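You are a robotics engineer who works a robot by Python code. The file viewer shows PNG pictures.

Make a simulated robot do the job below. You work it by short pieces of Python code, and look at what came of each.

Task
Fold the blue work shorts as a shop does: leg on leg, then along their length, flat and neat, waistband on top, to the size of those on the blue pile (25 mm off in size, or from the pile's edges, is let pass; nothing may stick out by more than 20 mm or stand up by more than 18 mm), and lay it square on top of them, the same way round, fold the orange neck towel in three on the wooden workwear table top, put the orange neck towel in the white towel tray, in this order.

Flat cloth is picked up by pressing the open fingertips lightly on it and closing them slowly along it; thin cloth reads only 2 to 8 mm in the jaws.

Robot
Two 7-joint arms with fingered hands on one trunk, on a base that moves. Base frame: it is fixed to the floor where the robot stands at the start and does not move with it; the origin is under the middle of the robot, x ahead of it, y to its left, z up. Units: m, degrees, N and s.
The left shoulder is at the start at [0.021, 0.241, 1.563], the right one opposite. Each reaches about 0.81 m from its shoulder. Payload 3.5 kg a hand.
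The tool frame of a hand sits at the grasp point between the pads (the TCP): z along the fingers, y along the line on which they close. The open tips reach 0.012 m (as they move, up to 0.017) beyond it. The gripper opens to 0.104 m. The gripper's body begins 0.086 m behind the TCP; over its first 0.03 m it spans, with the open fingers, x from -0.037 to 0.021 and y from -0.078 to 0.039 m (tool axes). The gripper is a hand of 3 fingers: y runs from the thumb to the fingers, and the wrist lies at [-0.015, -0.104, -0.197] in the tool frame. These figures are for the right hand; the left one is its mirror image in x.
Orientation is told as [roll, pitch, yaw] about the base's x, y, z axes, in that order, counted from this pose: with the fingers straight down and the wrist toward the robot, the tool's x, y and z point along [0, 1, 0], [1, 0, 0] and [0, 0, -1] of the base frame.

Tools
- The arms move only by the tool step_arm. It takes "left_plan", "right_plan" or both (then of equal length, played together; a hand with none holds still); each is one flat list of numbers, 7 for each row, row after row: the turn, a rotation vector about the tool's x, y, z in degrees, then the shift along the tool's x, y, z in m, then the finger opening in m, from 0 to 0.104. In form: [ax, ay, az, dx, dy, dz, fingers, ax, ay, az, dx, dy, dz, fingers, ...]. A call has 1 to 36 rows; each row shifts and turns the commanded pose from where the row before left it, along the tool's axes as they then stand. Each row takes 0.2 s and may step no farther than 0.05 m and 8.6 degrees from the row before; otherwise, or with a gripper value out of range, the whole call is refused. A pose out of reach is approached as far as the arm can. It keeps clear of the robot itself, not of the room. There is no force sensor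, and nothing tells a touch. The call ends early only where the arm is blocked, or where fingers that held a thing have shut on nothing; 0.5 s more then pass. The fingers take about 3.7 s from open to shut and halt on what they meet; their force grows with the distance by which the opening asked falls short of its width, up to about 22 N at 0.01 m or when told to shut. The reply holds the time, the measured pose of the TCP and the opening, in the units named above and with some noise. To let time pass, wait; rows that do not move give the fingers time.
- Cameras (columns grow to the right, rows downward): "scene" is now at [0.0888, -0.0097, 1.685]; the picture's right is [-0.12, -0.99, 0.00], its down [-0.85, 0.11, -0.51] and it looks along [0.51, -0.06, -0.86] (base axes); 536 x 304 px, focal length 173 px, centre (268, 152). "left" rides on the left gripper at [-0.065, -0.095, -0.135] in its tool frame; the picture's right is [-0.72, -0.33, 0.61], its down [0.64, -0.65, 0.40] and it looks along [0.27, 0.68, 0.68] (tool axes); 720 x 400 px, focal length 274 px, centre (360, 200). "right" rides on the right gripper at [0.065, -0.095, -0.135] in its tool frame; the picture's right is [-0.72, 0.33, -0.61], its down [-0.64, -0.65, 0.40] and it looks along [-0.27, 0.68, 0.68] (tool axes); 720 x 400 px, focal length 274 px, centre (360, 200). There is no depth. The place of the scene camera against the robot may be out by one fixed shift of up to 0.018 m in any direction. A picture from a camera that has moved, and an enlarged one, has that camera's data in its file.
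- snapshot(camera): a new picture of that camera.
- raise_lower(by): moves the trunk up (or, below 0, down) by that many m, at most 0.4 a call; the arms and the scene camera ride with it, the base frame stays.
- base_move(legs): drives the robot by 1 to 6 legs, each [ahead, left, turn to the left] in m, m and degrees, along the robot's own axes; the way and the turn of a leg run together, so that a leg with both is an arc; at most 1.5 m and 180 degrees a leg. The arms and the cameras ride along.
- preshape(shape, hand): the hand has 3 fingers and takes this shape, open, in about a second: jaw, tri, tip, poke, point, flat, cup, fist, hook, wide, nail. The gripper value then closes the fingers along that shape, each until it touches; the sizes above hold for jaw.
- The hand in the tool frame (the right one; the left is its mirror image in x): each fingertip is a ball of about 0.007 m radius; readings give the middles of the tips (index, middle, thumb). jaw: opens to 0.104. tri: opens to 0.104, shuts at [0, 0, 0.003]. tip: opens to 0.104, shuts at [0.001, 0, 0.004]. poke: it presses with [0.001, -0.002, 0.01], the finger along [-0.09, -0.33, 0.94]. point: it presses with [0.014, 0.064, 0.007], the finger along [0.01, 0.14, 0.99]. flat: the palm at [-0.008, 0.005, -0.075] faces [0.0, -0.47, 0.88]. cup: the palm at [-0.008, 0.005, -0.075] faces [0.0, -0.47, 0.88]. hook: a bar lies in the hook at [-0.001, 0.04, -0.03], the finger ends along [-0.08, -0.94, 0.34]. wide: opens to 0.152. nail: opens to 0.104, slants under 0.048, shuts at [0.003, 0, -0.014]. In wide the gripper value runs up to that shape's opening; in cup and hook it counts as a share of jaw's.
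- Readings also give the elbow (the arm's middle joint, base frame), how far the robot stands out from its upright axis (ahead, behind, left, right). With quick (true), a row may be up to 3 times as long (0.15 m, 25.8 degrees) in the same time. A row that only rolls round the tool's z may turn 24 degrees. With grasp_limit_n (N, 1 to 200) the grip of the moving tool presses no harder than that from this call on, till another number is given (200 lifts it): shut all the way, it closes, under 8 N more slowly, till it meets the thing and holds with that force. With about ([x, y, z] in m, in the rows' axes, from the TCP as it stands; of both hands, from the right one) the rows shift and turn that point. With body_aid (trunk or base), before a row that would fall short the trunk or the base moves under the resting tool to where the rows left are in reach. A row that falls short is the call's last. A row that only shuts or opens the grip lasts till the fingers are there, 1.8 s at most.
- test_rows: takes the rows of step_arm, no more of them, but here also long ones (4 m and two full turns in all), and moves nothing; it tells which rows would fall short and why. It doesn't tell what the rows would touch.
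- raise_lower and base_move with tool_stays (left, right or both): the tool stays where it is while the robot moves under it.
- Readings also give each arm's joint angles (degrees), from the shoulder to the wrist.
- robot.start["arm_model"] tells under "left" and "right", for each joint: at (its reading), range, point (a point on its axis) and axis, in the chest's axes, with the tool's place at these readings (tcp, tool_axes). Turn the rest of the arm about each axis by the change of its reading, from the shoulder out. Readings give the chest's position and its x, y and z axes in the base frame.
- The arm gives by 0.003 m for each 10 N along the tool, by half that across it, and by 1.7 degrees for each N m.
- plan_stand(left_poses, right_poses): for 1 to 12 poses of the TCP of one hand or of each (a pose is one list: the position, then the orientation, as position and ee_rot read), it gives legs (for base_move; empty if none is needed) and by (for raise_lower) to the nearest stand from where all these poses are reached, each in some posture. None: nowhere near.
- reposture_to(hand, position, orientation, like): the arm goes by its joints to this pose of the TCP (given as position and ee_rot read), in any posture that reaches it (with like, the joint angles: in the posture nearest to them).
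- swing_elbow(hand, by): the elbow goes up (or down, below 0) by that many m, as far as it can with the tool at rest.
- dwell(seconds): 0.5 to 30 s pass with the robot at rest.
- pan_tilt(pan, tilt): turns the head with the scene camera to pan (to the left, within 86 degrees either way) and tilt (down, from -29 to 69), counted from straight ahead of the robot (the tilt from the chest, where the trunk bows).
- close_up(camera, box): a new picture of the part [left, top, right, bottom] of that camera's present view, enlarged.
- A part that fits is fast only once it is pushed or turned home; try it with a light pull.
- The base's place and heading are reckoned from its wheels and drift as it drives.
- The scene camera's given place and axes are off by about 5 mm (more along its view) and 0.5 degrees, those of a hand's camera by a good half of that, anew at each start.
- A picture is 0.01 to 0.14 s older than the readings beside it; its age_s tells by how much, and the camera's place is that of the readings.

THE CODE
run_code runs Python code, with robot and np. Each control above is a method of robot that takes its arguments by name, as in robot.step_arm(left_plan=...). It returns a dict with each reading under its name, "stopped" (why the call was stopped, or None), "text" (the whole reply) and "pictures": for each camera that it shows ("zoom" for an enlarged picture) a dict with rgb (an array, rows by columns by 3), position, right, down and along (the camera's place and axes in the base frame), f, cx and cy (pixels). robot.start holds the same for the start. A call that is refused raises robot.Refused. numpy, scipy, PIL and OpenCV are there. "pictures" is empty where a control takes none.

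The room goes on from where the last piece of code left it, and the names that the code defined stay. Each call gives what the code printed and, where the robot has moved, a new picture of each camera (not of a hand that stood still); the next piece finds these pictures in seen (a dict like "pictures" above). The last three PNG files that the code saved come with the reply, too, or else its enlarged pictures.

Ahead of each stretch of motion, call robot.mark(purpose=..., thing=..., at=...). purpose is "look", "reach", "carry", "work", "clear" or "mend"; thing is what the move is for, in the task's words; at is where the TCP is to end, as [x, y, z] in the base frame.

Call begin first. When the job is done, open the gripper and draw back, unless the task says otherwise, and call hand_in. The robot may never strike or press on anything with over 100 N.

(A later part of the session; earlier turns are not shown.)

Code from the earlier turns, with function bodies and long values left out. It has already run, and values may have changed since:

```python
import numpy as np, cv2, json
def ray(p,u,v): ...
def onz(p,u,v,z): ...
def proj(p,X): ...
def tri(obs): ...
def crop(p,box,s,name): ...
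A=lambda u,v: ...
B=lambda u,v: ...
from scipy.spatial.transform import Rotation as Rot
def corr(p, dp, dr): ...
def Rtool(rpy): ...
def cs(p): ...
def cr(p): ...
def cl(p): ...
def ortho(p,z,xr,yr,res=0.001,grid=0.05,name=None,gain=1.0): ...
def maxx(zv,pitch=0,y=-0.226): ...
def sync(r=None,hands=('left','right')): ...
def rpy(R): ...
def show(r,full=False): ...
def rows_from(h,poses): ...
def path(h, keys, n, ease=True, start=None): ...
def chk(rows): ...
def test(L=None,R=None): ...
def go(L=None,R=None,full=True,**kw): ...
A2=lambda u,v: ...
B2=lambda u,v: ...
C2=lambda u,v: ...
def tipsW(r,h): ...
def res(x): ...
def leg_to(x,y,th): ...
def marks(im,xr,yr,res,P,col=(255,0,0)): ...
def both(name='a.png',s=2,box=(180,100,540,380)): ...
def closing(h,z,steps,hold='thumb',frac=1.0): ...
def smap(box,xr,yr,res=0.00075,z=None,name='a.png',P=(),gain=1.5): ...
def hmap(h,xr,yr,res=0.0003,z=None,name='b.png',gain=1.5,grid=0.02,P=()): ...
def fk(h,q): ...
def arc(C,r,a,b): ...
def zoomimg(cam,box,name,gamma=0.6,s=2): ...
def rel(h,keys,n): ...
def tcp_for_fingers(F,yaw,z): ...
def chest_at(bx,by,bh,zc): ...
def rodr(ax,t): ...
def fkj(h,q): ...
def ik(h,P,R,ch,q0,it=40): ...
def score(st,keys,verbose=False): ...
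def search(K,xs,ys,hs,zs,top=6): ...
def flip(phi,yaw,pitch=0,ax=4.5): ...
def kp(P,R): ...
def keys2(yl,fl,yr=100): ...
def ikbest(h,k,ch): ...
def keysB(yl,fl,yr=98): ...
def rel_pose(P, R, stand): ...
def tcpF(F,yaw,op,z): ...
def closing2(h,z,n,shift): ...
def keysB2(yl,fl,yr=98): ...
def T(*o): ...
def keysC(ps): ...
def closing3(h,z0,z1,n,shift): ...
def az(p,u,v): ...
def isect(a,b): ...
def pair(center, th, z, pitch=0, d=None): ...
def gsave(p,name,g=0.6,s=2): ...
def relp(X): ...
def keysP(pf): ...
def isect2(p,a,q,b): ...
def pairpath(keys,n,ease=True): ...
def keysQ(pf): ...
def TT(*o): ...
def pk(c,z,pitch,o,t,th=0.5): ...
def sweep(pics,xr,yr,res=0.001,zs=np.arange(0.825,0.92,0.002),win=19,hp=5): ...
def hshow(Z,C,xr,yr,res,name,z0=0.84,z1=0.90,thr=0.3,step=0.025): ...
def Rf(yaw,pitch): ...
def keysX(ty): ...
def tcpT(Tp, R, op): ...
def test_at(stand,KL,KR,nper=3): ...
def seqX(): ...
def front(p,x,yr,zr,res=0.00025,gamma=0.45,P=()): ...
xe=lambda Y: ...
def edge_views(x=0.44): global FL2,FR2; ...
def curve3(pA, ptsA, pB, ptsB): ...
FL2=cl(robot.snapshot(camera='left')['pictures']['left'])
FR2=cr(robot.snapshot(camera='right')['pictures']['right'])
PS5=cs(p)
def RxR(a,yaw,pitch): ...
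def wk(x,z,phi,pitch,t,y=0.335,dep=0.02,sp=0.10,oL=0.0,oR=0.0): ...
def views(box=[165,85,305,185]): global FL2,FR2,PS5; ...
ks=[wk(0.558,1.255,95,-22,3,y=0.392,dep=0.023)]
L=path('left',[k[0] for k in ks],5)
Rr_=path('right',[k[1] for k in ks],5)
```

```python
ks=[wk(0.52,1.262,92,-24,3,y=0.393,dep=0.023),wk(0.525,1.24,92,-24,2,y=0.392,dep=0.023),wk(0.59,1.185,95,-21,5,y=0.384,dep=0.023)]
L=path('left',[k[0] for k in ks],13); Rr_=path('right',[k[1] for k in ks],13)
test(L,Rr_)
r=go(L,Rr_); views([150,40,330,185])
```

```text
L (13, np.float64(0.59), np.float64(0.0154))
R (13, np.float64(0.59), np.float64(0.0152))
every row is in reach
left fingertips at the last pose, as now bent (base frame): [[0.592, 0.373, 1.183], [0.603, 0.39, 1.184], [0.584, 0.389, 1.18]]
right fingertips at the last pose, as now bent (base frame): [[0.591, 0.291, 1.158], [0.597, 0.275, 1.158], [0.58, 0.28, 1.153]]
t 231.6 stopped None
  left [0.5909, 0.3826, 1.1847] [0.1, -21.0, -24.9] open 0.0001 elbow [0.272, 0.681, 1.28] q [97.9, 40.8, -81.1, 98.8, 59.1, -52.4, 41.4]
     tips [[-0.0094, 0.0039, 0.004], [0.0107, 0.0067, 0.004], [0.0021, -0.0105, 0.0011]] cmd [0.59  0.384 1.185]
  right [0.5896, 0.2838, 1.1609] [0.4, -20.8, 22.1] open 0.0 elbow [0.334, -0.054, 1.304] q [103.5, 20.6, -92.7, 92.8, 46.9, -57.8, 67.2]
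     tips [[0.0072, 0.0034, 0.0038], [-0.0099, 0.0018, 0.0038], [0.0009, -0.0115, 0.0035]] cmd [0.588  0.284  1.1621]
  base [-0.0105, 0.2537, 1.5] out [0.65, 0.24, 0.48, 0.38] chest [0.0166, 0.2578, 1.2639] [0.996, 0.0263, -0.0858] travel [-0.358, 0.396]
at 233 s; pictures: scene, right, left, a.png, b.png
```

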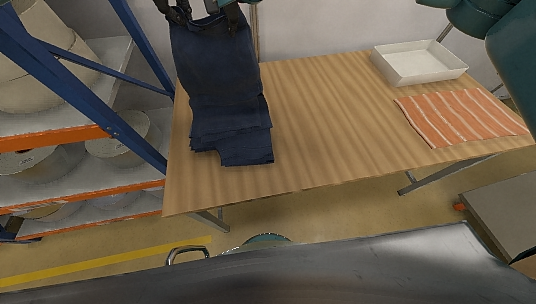

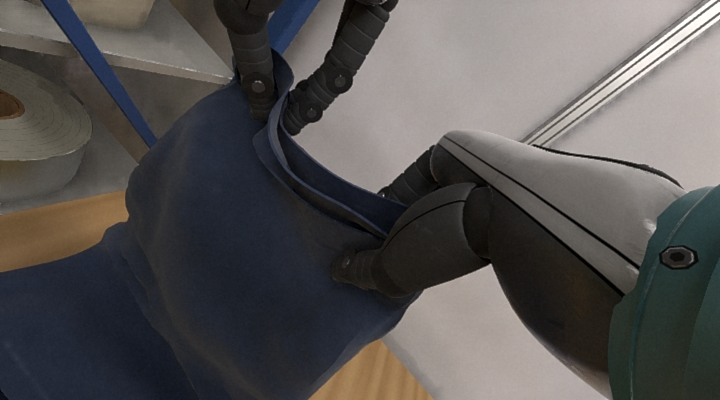

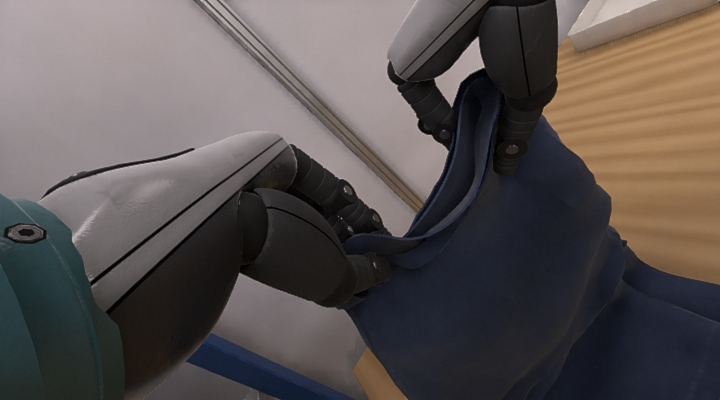

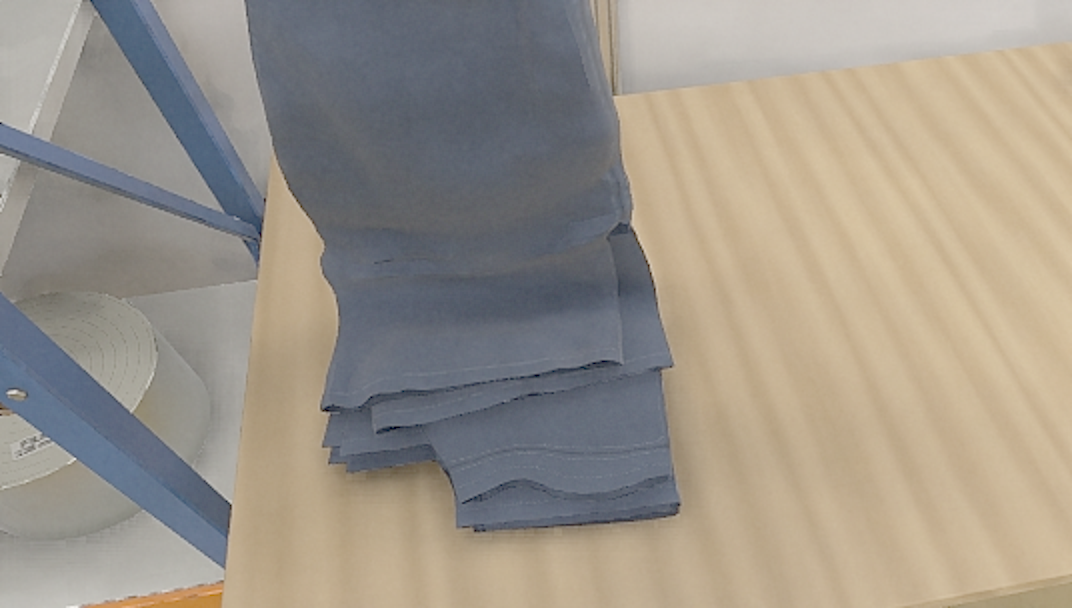

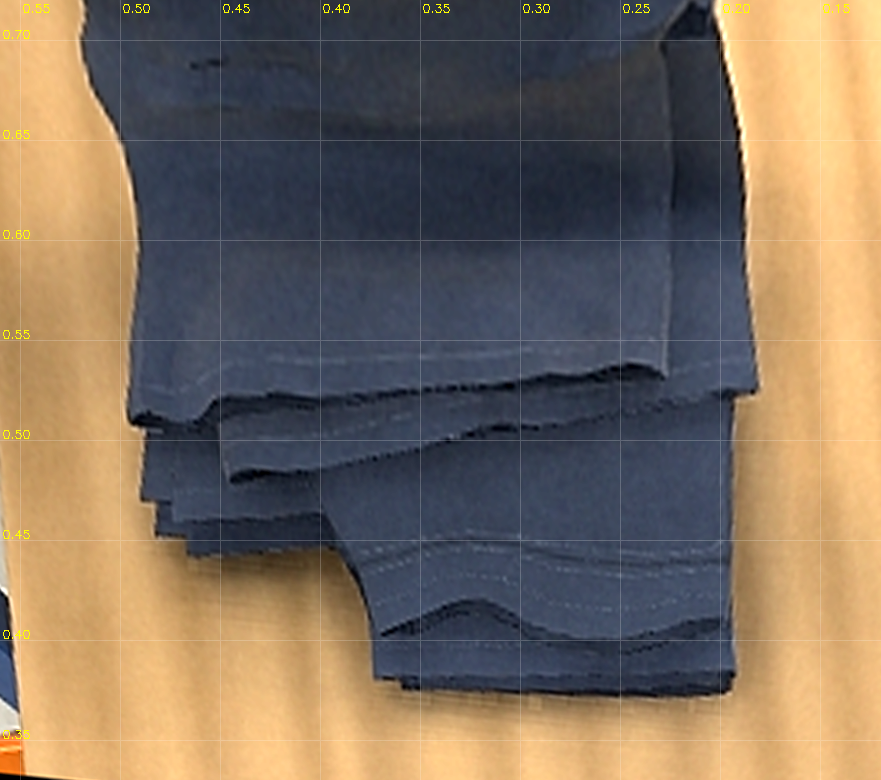

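```python
ks=[wk(0.535,1.25,92,-24,5,y=0.39,dep=0.023),wk(0.505,1.305,90,-26,4,y=0.39,dep=0.023)]
L=path('left',[k[0] for k in ks],11); Rr_=path('right',[k[1] for k in ks],11)
test(L,Rr_)
r=go(L,Rr_); views([150,40,330,185]); gsave(FR2,'c.png',0.4)
```

```text
L (11, np.float64(0.64), np.float64(0.0174))
R (11, np.float64(0.64), np.float64(0.0173))
every row is in reach
left fingertips at the last pose, as now bent (base frame): [[0.507, 0.379, 1.303], [0.518, 0.396, 1.304], [0.5, 0.395, 1.299]]
right fingertips at the last pose, as now bent (base frame): [[0.508, 0.297, 1.279], [0.514, 0.281, 1.278], [0.498, 0.287, 1.272]]
t 236.0 stopped None
  left [0.5061, 0.3888, 1.3044] [0.2, -25.6, -25.2] open 0.0001 elbow [0.237, 0.71, 1.329] q [109.8, 48.1, -73.2, 114.0, 67.8, -64.8, 46.7]
     tips [[-0.0094, 0.0039, 0.004], [0.0107, 0.0067, 0.004], [0.0021, -0.0105, 0.0011]] cmd [0.505 0.39  1.305]
  right [0.5071, 0.2896, 1.2808] [0.1, -25.8, 21.9] open 0.0 elbow [0.313, -0.066, 1.37] q [116.0, 23.0, -84.7, 107.9, 54.0, -72.7, 73.0]
     tips [[0.0072, 0.0034, 0.0038], [-0.0097, 0.0034, 0.0042], [0.0009, -0.0115, 0.0035]] cmd [0.505 0.29  1.282]
  base [-0.0105, 0.2537, 1.5] out [0.56, 0.24, 0.52, 0.39] chest [0.0162, 0.2577, 1.2652] [0.996, 0.0263, -0.0849] travel [-0.358, 0.396]
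at 237 s; pictures: scene, right, left, a.png, b.png, c.png
```

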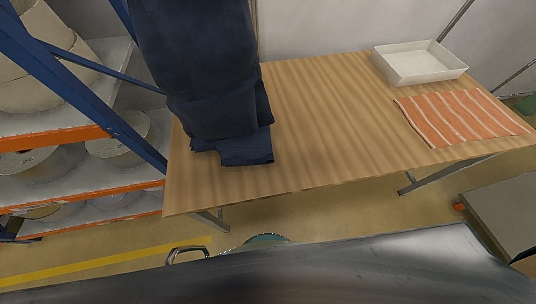

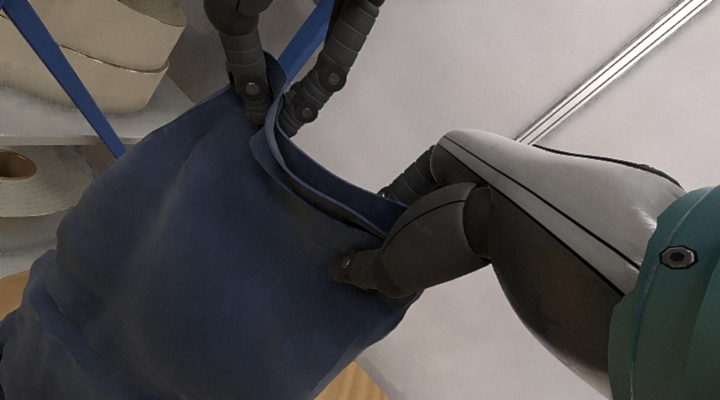

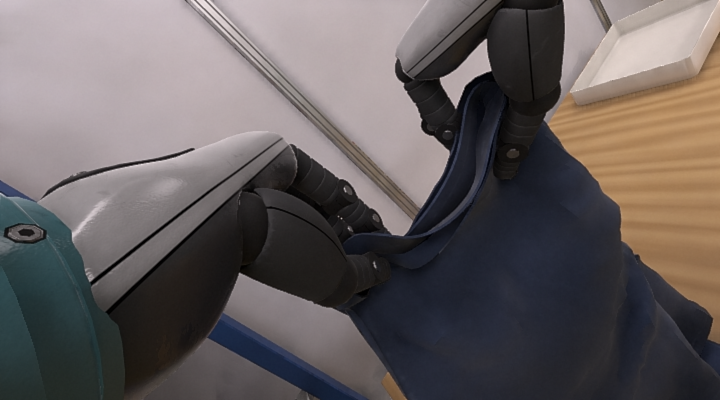

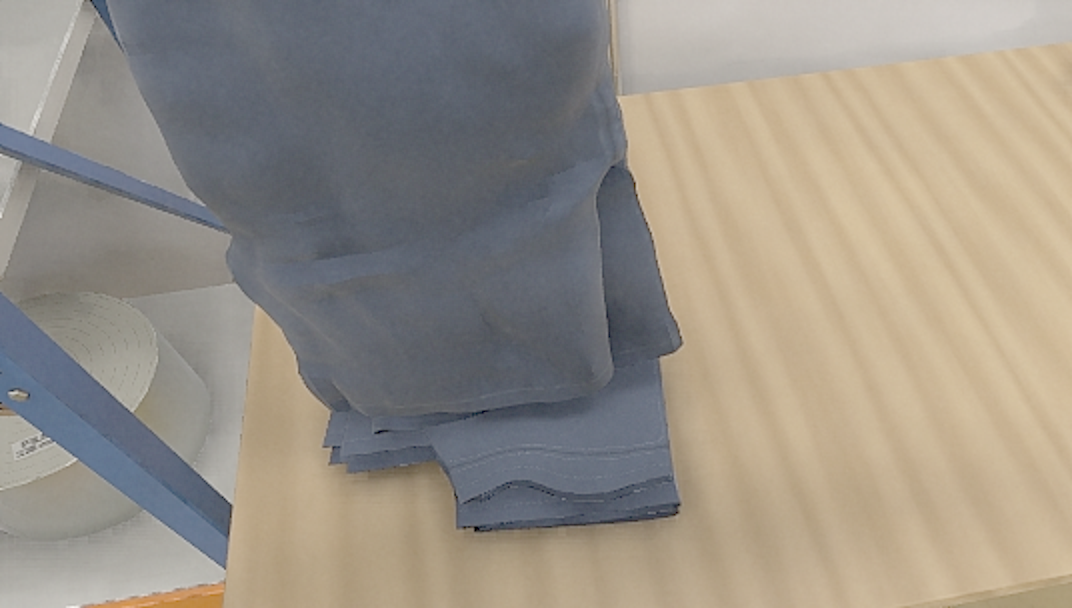

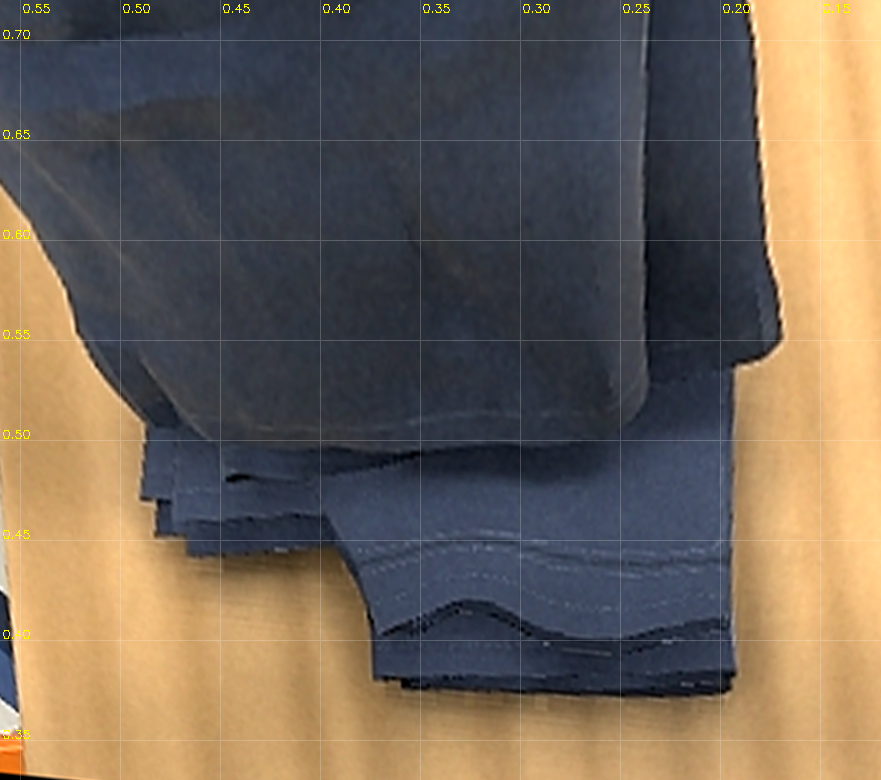

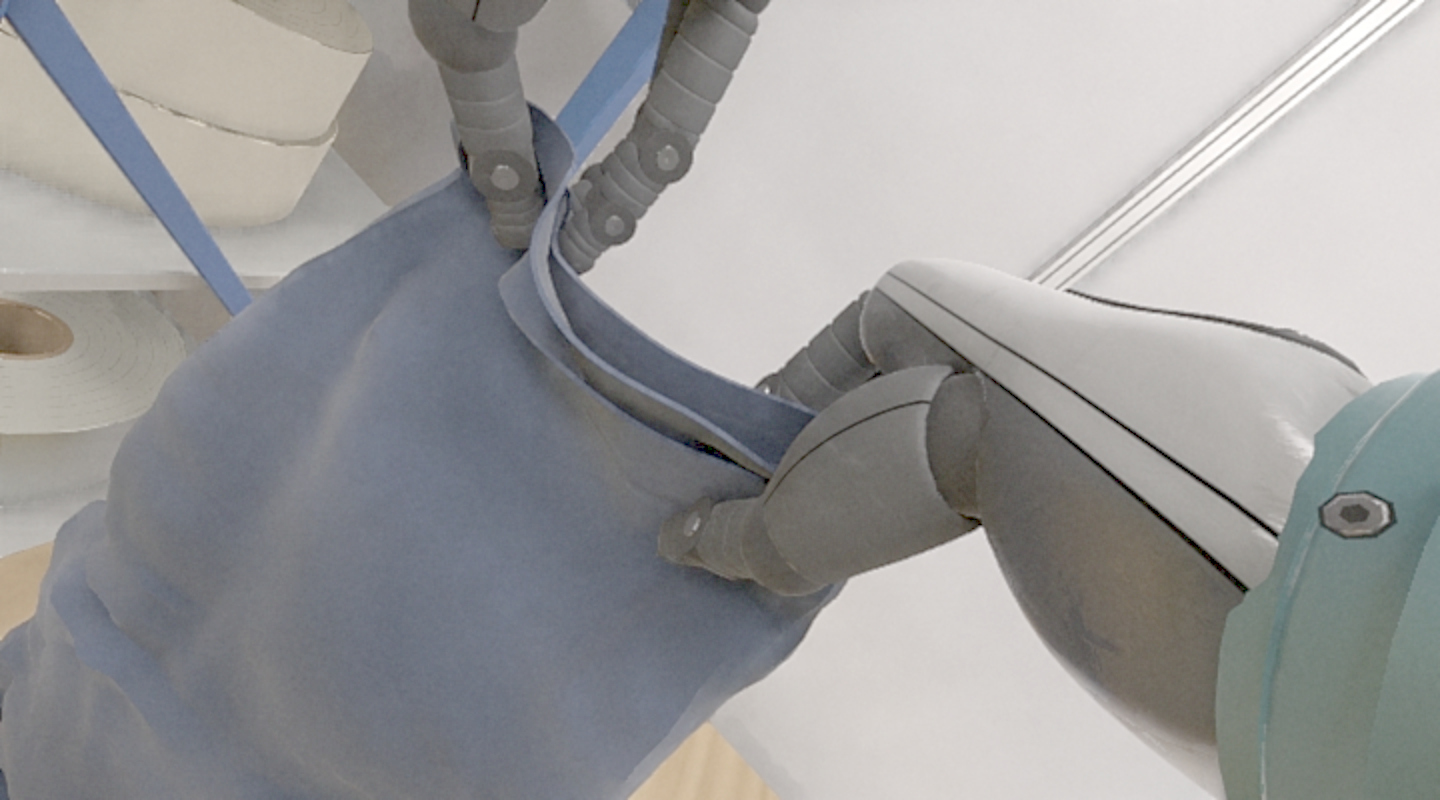

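```python
ZL=cl(zoomimg('left',[560,200,720,400],'c.png',0.4)); ZS=cs(zoomimg('scene',[180,95,285,160],'a.png',0.4))
print('low R',TT((PS5,682,345),(FL2,1424,636)))
print('crotch',TT((PS5,622,166),(FL2,1275,512)))
```

```text
low R ([0.5109, 0.1795, 0.8871], [[-1.7, 1.7], [-1.4, -3.6]])
crotch ([0.5114, 0.2209, 1.0693], [[-0.3, 0.4], [-0.3, -0.7]])
at 238 s; pictures: c.png, a.png
```

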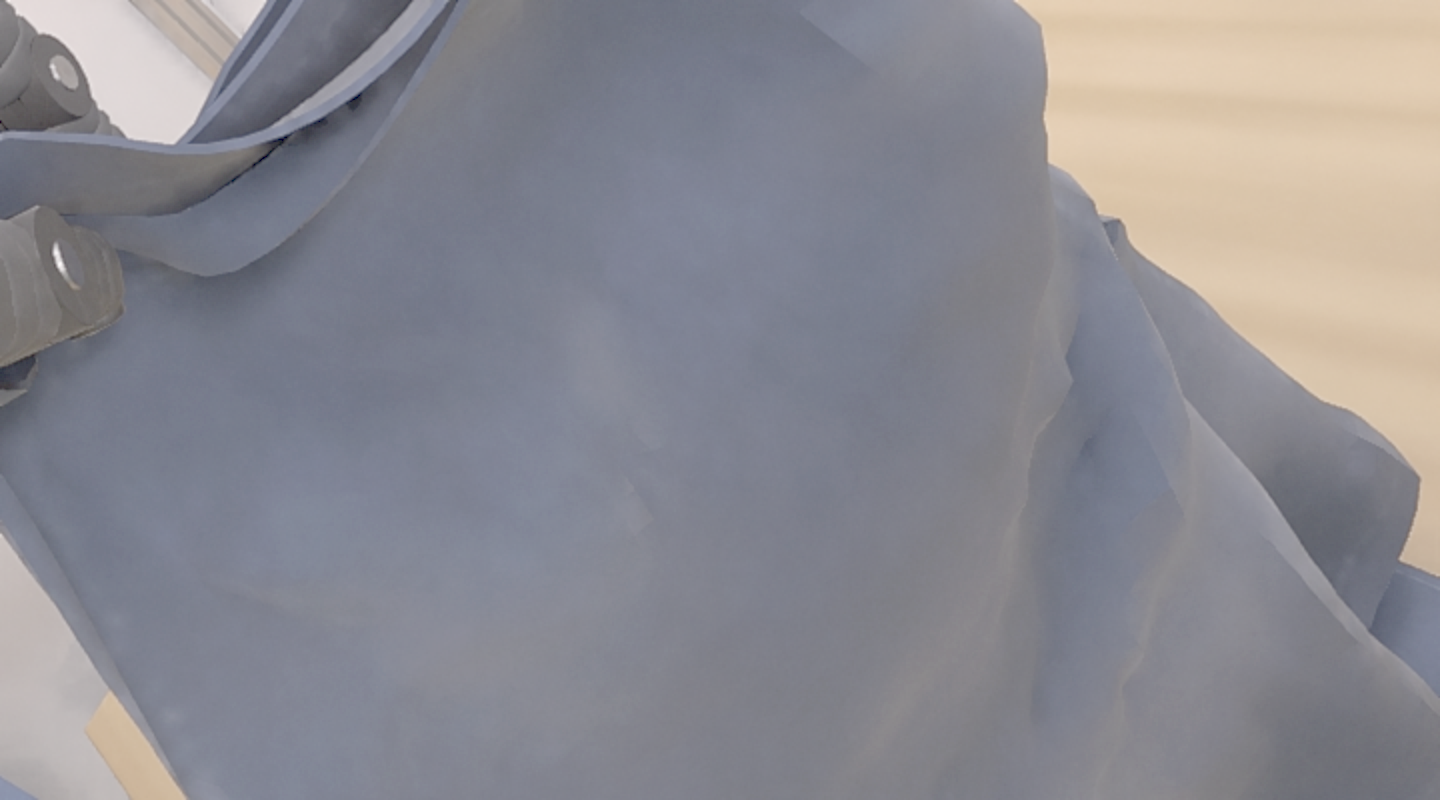

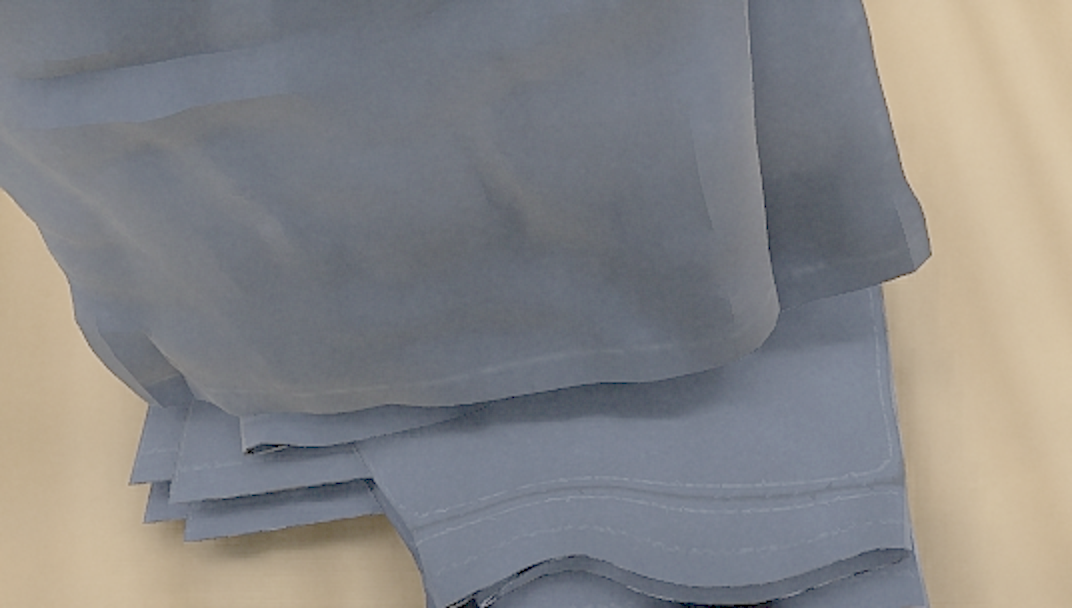

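```python
def wk2(x,z,phi,pitch,t,y=0.335,dep=0.04,sp=0.095,tw=0.0,oL=0.0,oR=0.0):
    # as wk; tw turns the hands in the cloth's plane
    c=np.array([np.cos(np.radians(phi)),0,-np.sin(np.radians(phi))]); n=np.array([np.sin(np.radians(phi)),0,np.cos(np.radians(phi))]); P=np.array([x,y,z])
    Q=Rot.from_rotvec(n*np.radians(tw)).as_matrix()
    return (P,Q@Rf(-25,pitch),oL,t),(P+[0,-sp,0]+dep*c,Q@Rf(22,pitch),oR,t)
ks=[wk2(0.48,1.322,90,-27,3,y=0.368,dep=0.032,sp=0.098,tw=3),wk2(0.455,1.32,90,-28,3,y=0.345,tw=7)]
L=path('left',[k[0] for k in ks],9); Rr_=path('right',[k[1] for k in ks],9)
test(L,Rr_)
r=go(L,Rr_); views([150,40,330,185]); gsave(FL2,'c.png',0.4)
```

```text
L (9, np.float64(1.03), np.float64(0.0099))
R (9, np.float64(1.25), np.float64(0.0093))
every row is in reach
left fingertips at the last pose, as now bent (base frame): [[0.457, 0.334, 1.317], [0.468, 0.351, 1.32], [0.45, 0.35, 1.314]]
right fingertips at the last pose, as now bent (base frame): [[0.459, 0.257, 1.278], [0.465, 0.242, 1.276], [0.448, 0.248, 1.27]]
t 240.2 stopped None
  left [0.4569, 0.3441, 1.3191] [7.0, -24.8, -28.0] open 0.0 elbow [0.25, 0.68, 1.365] q [117.6, 40.8, -74.4, 120.8, 66.5, -75.5, 55.8]
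     tips [[-0.0094, 0.0039, 0.004], [0.0107, 0.0067, 0.004], [0.0021, -0.0105, 0.0011]] cmd [0.455 0.345 1.32 ]
  right [0.4567, 0.2492, 1.2787] [7.5, -30.2, 18.3] open 0.0 elbow [0.294, -0.125, 1.352] q [113.9, 35.0, -80.9, 126.9, 49.7, -75.2, 83.9]
     tips [[0.0072, 0.0034, 0.0038], [-0.0099, 0.0024, 0.0056], [0.0009, -0.0115, 0.0035]] cmd [0.455 0.25  1.28 ]
  base [-0.0105, 0.2537, 1.5] out [0.51, 0.24, 0.48, 0.45] chest [0.0167, 0.2578, 1.2639] [0.996, 0.0263, -0.0859] travel [-0.358, 0.396]
at 241 s; pictures: scene, right, left, a.png, b.png, c.png
```

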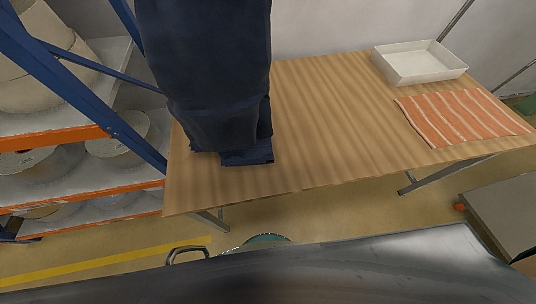

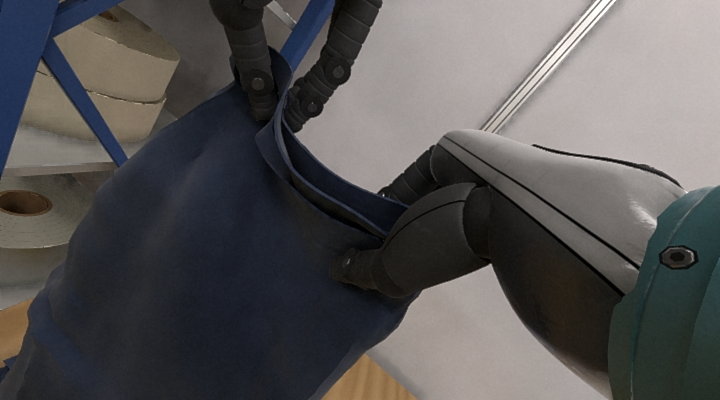

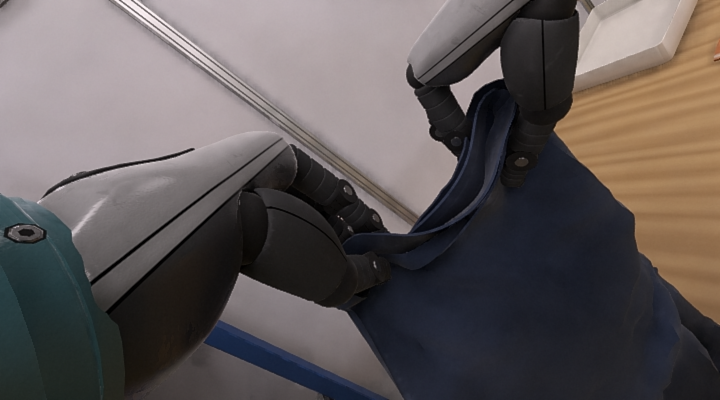

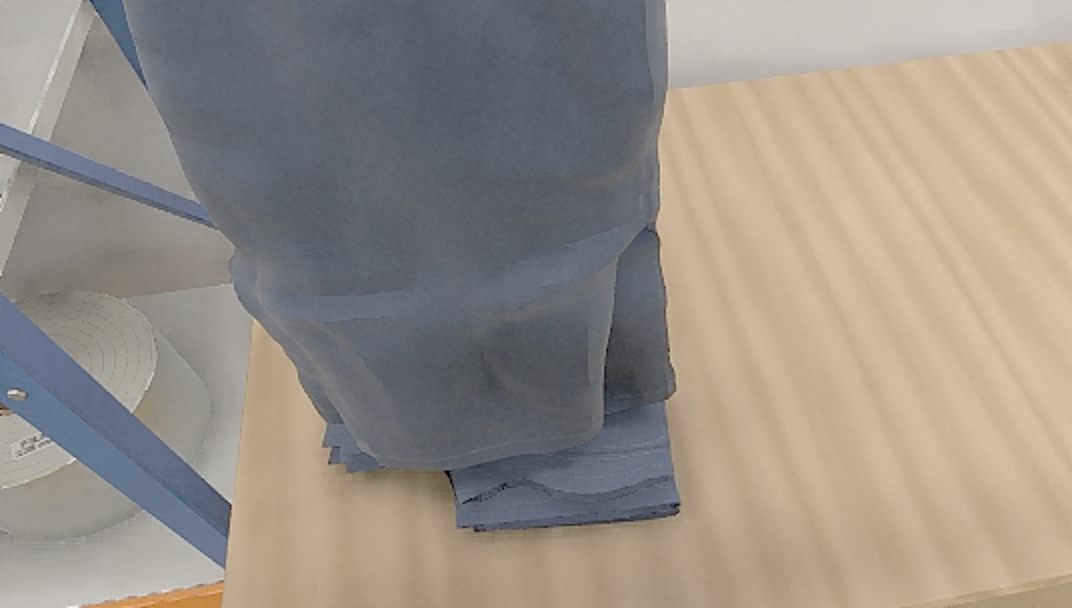

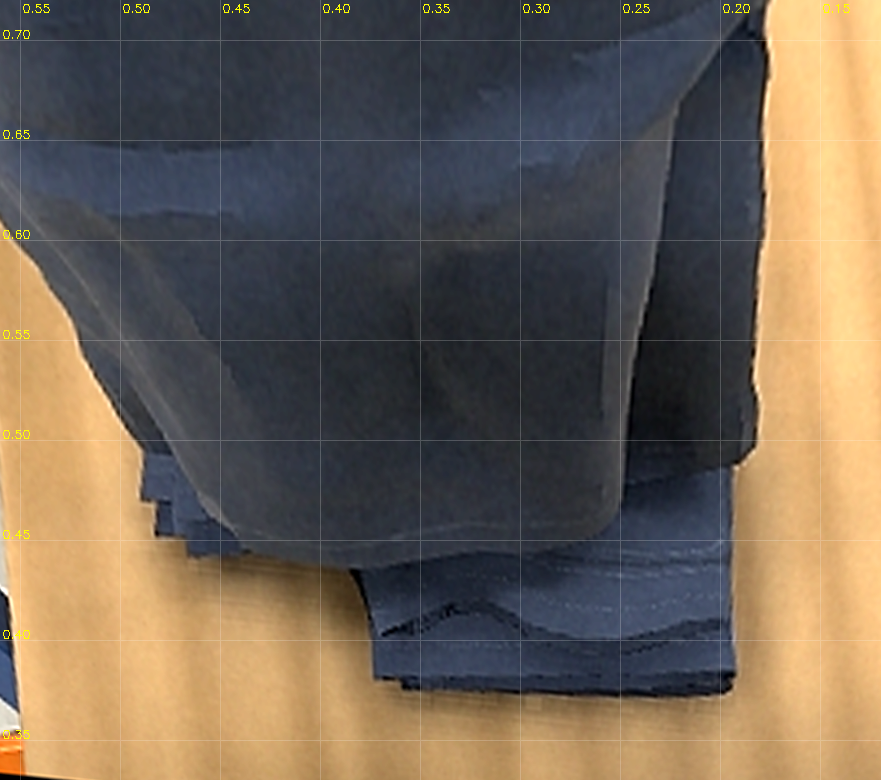

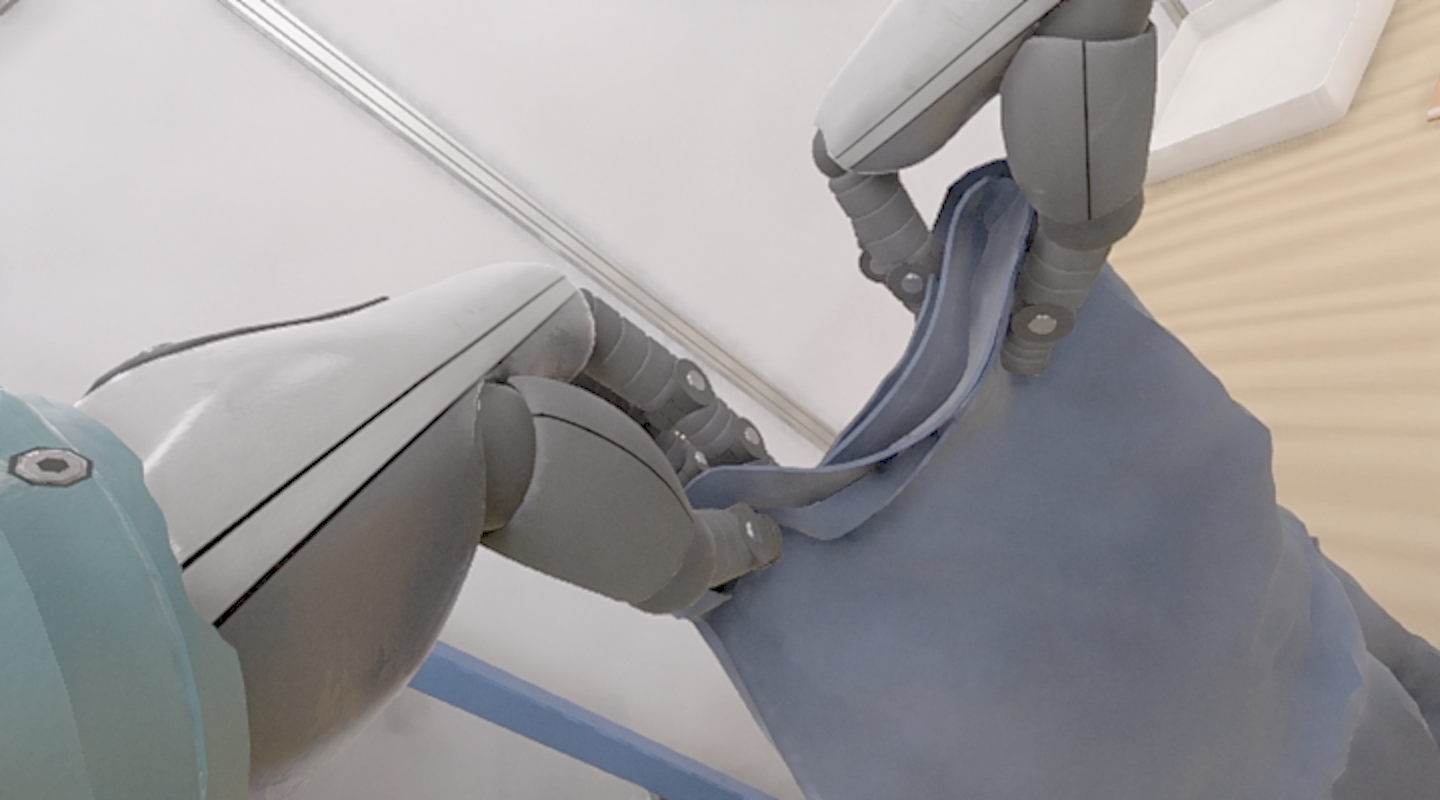

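```python
ks=[wk2(0.435,1.30,90,-29,3,y=0.348,tw=7),wk2(0.45,1.277,90,-28,2.5,y=0.349,tw=7),wk2(0.50,1.26,92,-26,3.5,y=0.35,tw=7),wk2(0.555,1.238,95,-23,4,y=0.35,tw=7)]
L=path('left',[k[0] for k in ks],15); Rr_=path('right',[k[1] for k in ks],15)
test(L,Rr_)
r=go(L,Rr_); views([150,40,330,185])
```

```text
L (15, np.float64(0.74), np.float64(0.0187))
R (15, np.float64(0.75), np.float64(0.0182))
every row is in reach
left fingertips at the last pose, as now bent (base frame): [[0.557, 0.339, 1.234], [0.568, 0.356, 1.238], [0.549, 0.355, 1.233]]
right fingertips at the last pose, as now bent (base frame): [[0.555, 0.262, 1.196], [0.561, 0.247, 1.193], [0.544, 0.252, 1.188]]
t 246.3 stopped None
  left [0.5565, 0.3494, 1.237] [6.8, -19.7, -28.1] open 0.0 elbow [0.28, 0.66, 1.321] q [106.7, 36.0, -81.5, 103.4, 60.4, -63.6, 44.6]
     tips [[-0.0094, 0.0039, 0.004], [0.0107, 0.0067, 0.004], [0.0021, -0.0105, 0.0011]] cmd [0.555 0.35  1.238]
  right [0.5529, 0.2547, 1.197] [7.5, -25.1, 18.6] open 0.0 elbow [0.315, -0.107, 1.308] q [104.1, 31.2, -88.8, 107.9, 44.0, -59.8, 75.5]
     tips [[0.0072, 0.0034, 0.0038], [-0.0107, 0.0025, 0.0033], [0.0009, -0.0115, 0.0035]] cmd [0.5515 0.255  1.1982]
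  base [-0.0105, 0.2537, 1.5] out [0.61, 0.24, 0.46, 0.43] chest [0.0164, 0.2578, 1.2652] [0.996, 0.0262, -0.085] travel [-0.358, 0.396]
at 247 s; pictures: scene, right, left, a.png, b.png
```

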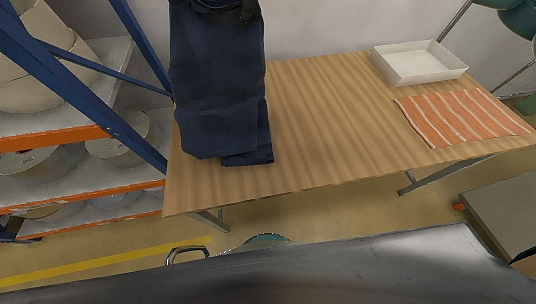

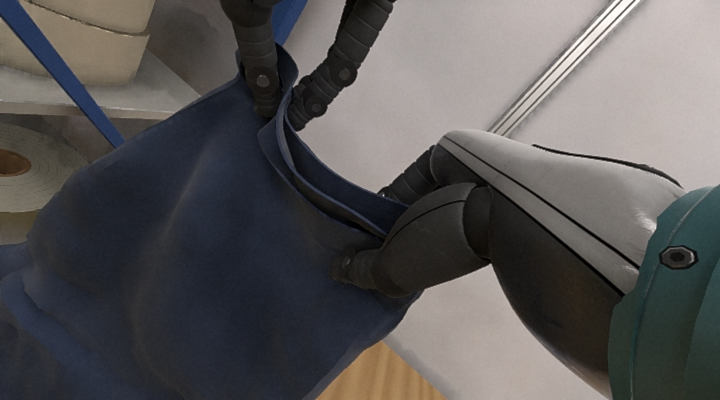

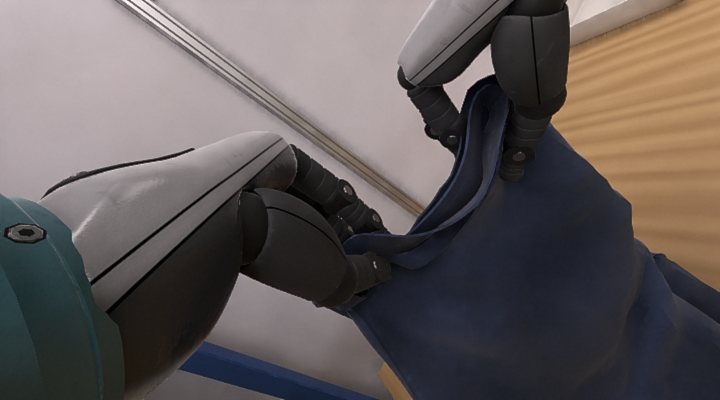

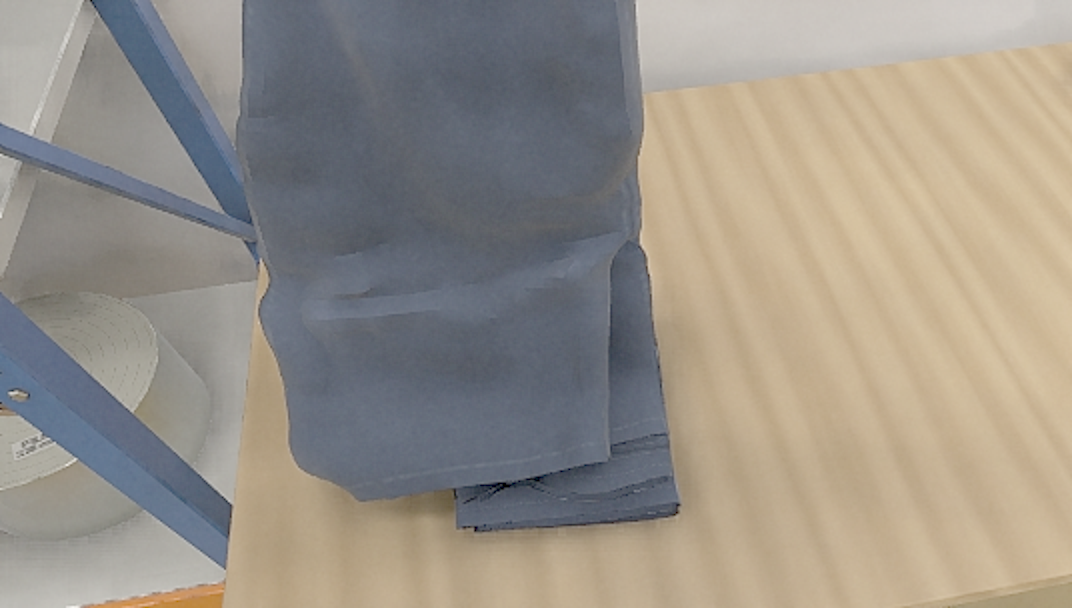

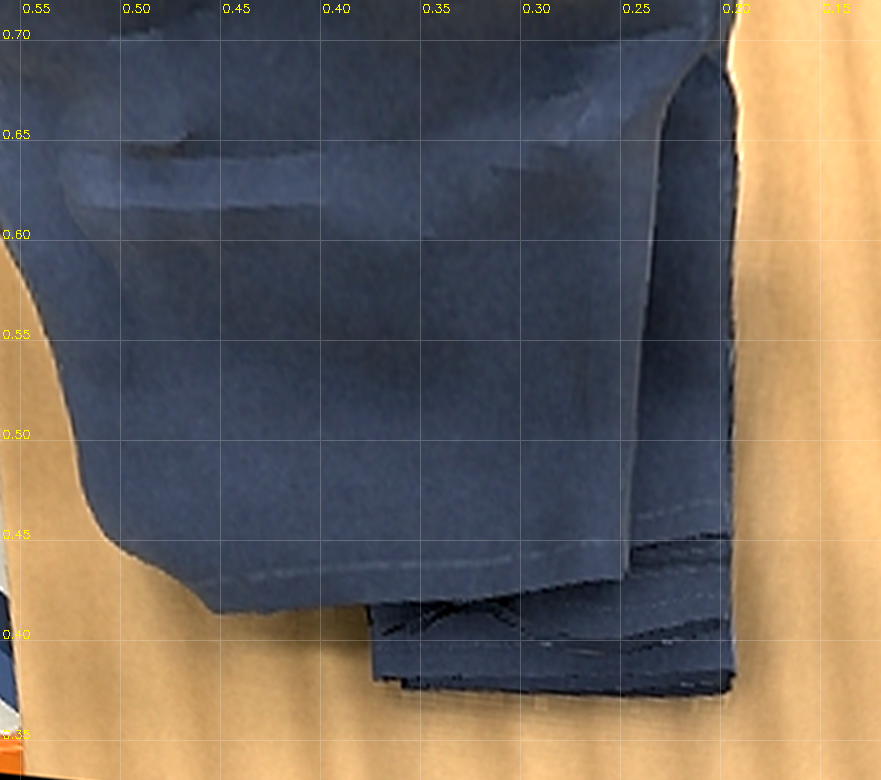

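```python
robot.mark(purpose='work',thing='blue work shorts',at=[0.69,0.295,1.12])
ks=[wk2(0.61,1.212,96,-21,4,y=0.346,tw=7),wk2(0.665,1.168,98,-19,4,y=0.342,tw=7)]
L=path('left',[k[0] for k in ks],10); Rr_=path('right',[k[1] for k in ks],10)
test(L,Rr_)
r=go(L,Rr_); views([150,40,330,185])
```

```text
L (10, np.float64(0.52), np.float64(0.0171))
R (10, np.float64(0.52), np.float64(0.0169))
every row is in reach
left fingertips at the last pose, as now bent (base frame): [[0.667, 0.331, 1.164], [0.678, 0.348, 1.167], [0.659, 0.348, 1.164]]
right fingertips at the last pose, as now bent (base frame): [[0.663, 0.254, 1.125], [0.669, 0.238, 1.123], [0.651, 0.244, 1.119]]
t 249.1 stopped None
  left [0.6664, 0.3404, 1.1675] [6.5, -15.8, -28.2] open 0.0 elbow [0.318, 0.589, 1.288] q [99.4, 21.3, -84.2, 69.6, 65.2, -51.1, 25.2]
     tips [[-0.0094, 0.0039, 0.004], [0.0107, 0.0067, 0.004], [0.0021, -0.0105, 0.0011]] cmd [0.665 0.342 1.168]
  right [0.661, 0.246, 1.1271] [7.3, -21.4, 18.6] open 0.0 elbow [0.335, -0.06, 1.277] q [98.2, 21.9, -94.0, 76.6, 52.2, -41.1, 58.6]
     tips [[0.0072, 0.0034, 0.0038], [-0.0107, 0.0025, 0.0033], [0.0009, -0.0115, 0.0035]] cmd [0.6594 0.247  1.1284]
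  base [-0.0105, 0.2537, 1.5] out [0.72, 0.24, 0.39, 0.39] chest [0.0168, 0.2576, 1.264] [0.996, 0.0262, -0.0859] travel [-0.358, 0.396]
at 250 s; pictures: scene, right, left, a.png, b.png
```

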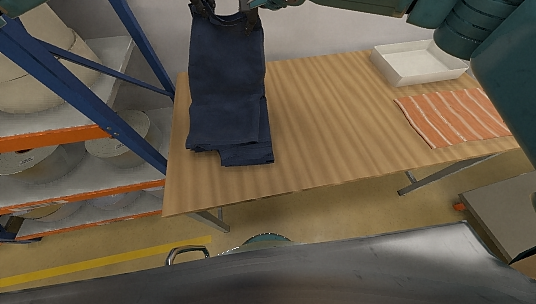

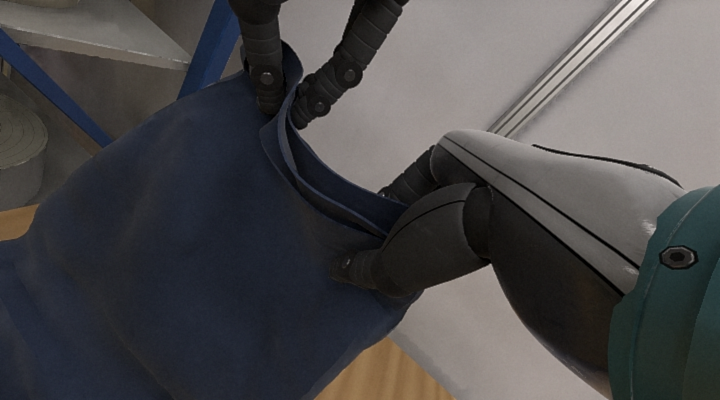

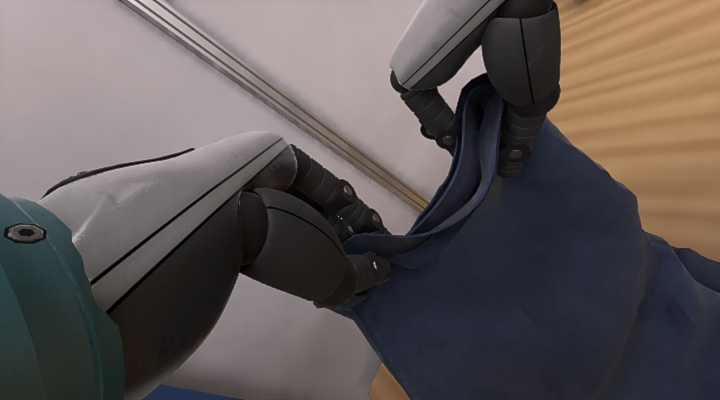

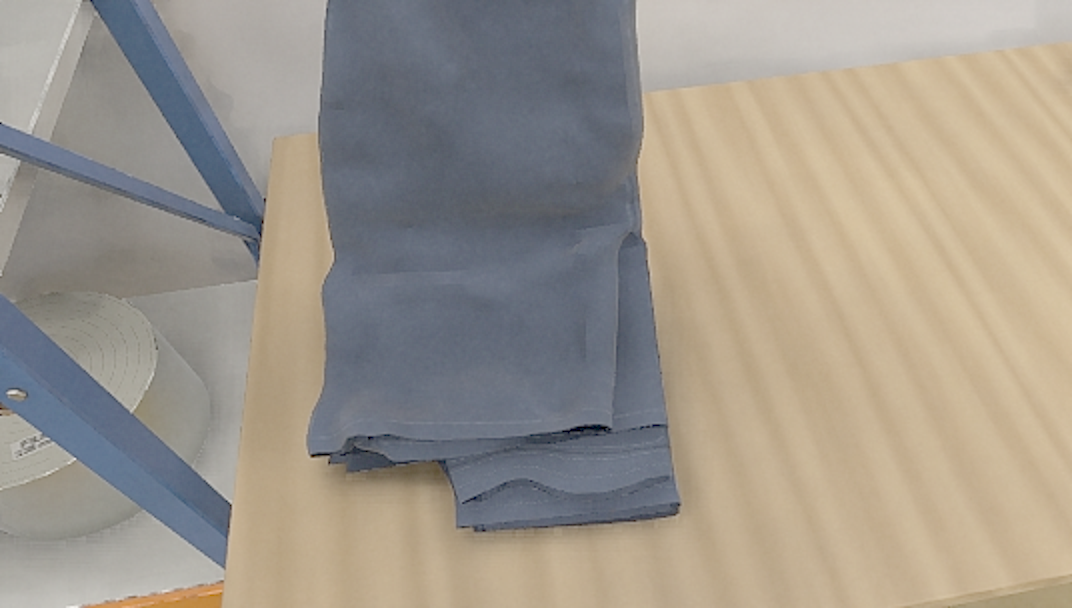

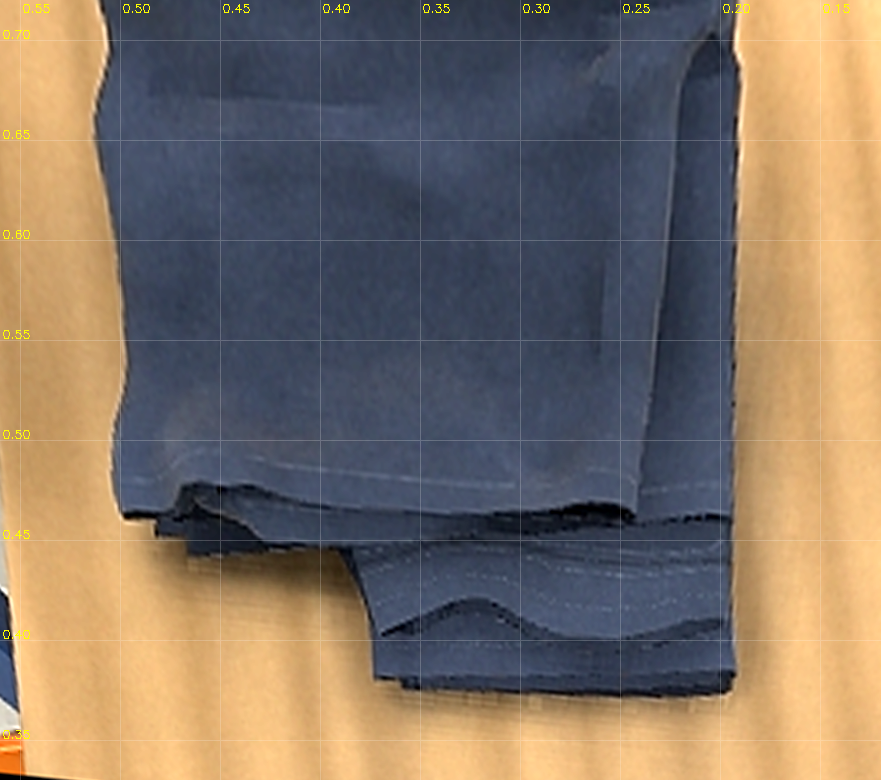

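```python
ks=[wk2(0.712,1.148,100,-19,4,y=0.336,tw=7)]
L=path('left',[k[0] for k in ks],6); Rr_=path('right',[k[1] for k in ks],6)
test(L,Rr_)
r=go(L,Rr_); views([150,40,330,185])
```

```text
L (6, np.float64(0.05), np.float64(0.0109))
R (6, np.float64(0.05), np.float64(0.0106))
every row is in reach
left fingertips at the last pose, as now bent (base frame): [[0.714, 0.326, 1.144], [0.725, 0.342, 1.147], [0.706, 0.342, 1.144]]
right fingertips at the last pose, as now bent (base frame): [[0.708, 0.248, 1.105], [0.714, 0.232, 1.103], [0.697, 0.238, 1.099]]
t 251.2 stopped None
  left [0.713, 0.3349, 1.1472] [6.5, -15.9, -28.2] open 0.0 elbow [0.33, 0.537, 1.275] q [96.7, 11.1, -82.0, 47.8, 70.6, -45.9, 10.8]
     tips [[-0.0094, 0.0039, 0.004], [0.0107, 0.0067, 0.004], [0.0021, -0.0105, 0.0011]] cmd [0.712 0.336 1.148]
  right [0.7059, 0.2407, 1.1074] [6.9, -21.2, 18.7] open 0.0 elbow [0.343, -0.026, 1.263] q [95.4, 15.3, -93.8, 58.8, 61.3, -34.2, 44.7]
     tips [[0.0072, 0.0034, 0.0038], [-0.0094, 0.0019, 0.0041], [0.0009, -0.0115, 0.0035]] cmd [0.7051 0.241  1.1086]
  base [-0.0105, 0.2537, 1.5] out [0.77, 0.24, 0.34, 0.36] chest [0.0166, 0.2579, 1.264] [0.996, 0.0262, -0.0858] travel [-0.358, 0.396]
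at 252 s; pictures: scene, right, left, a.png, b.png
```

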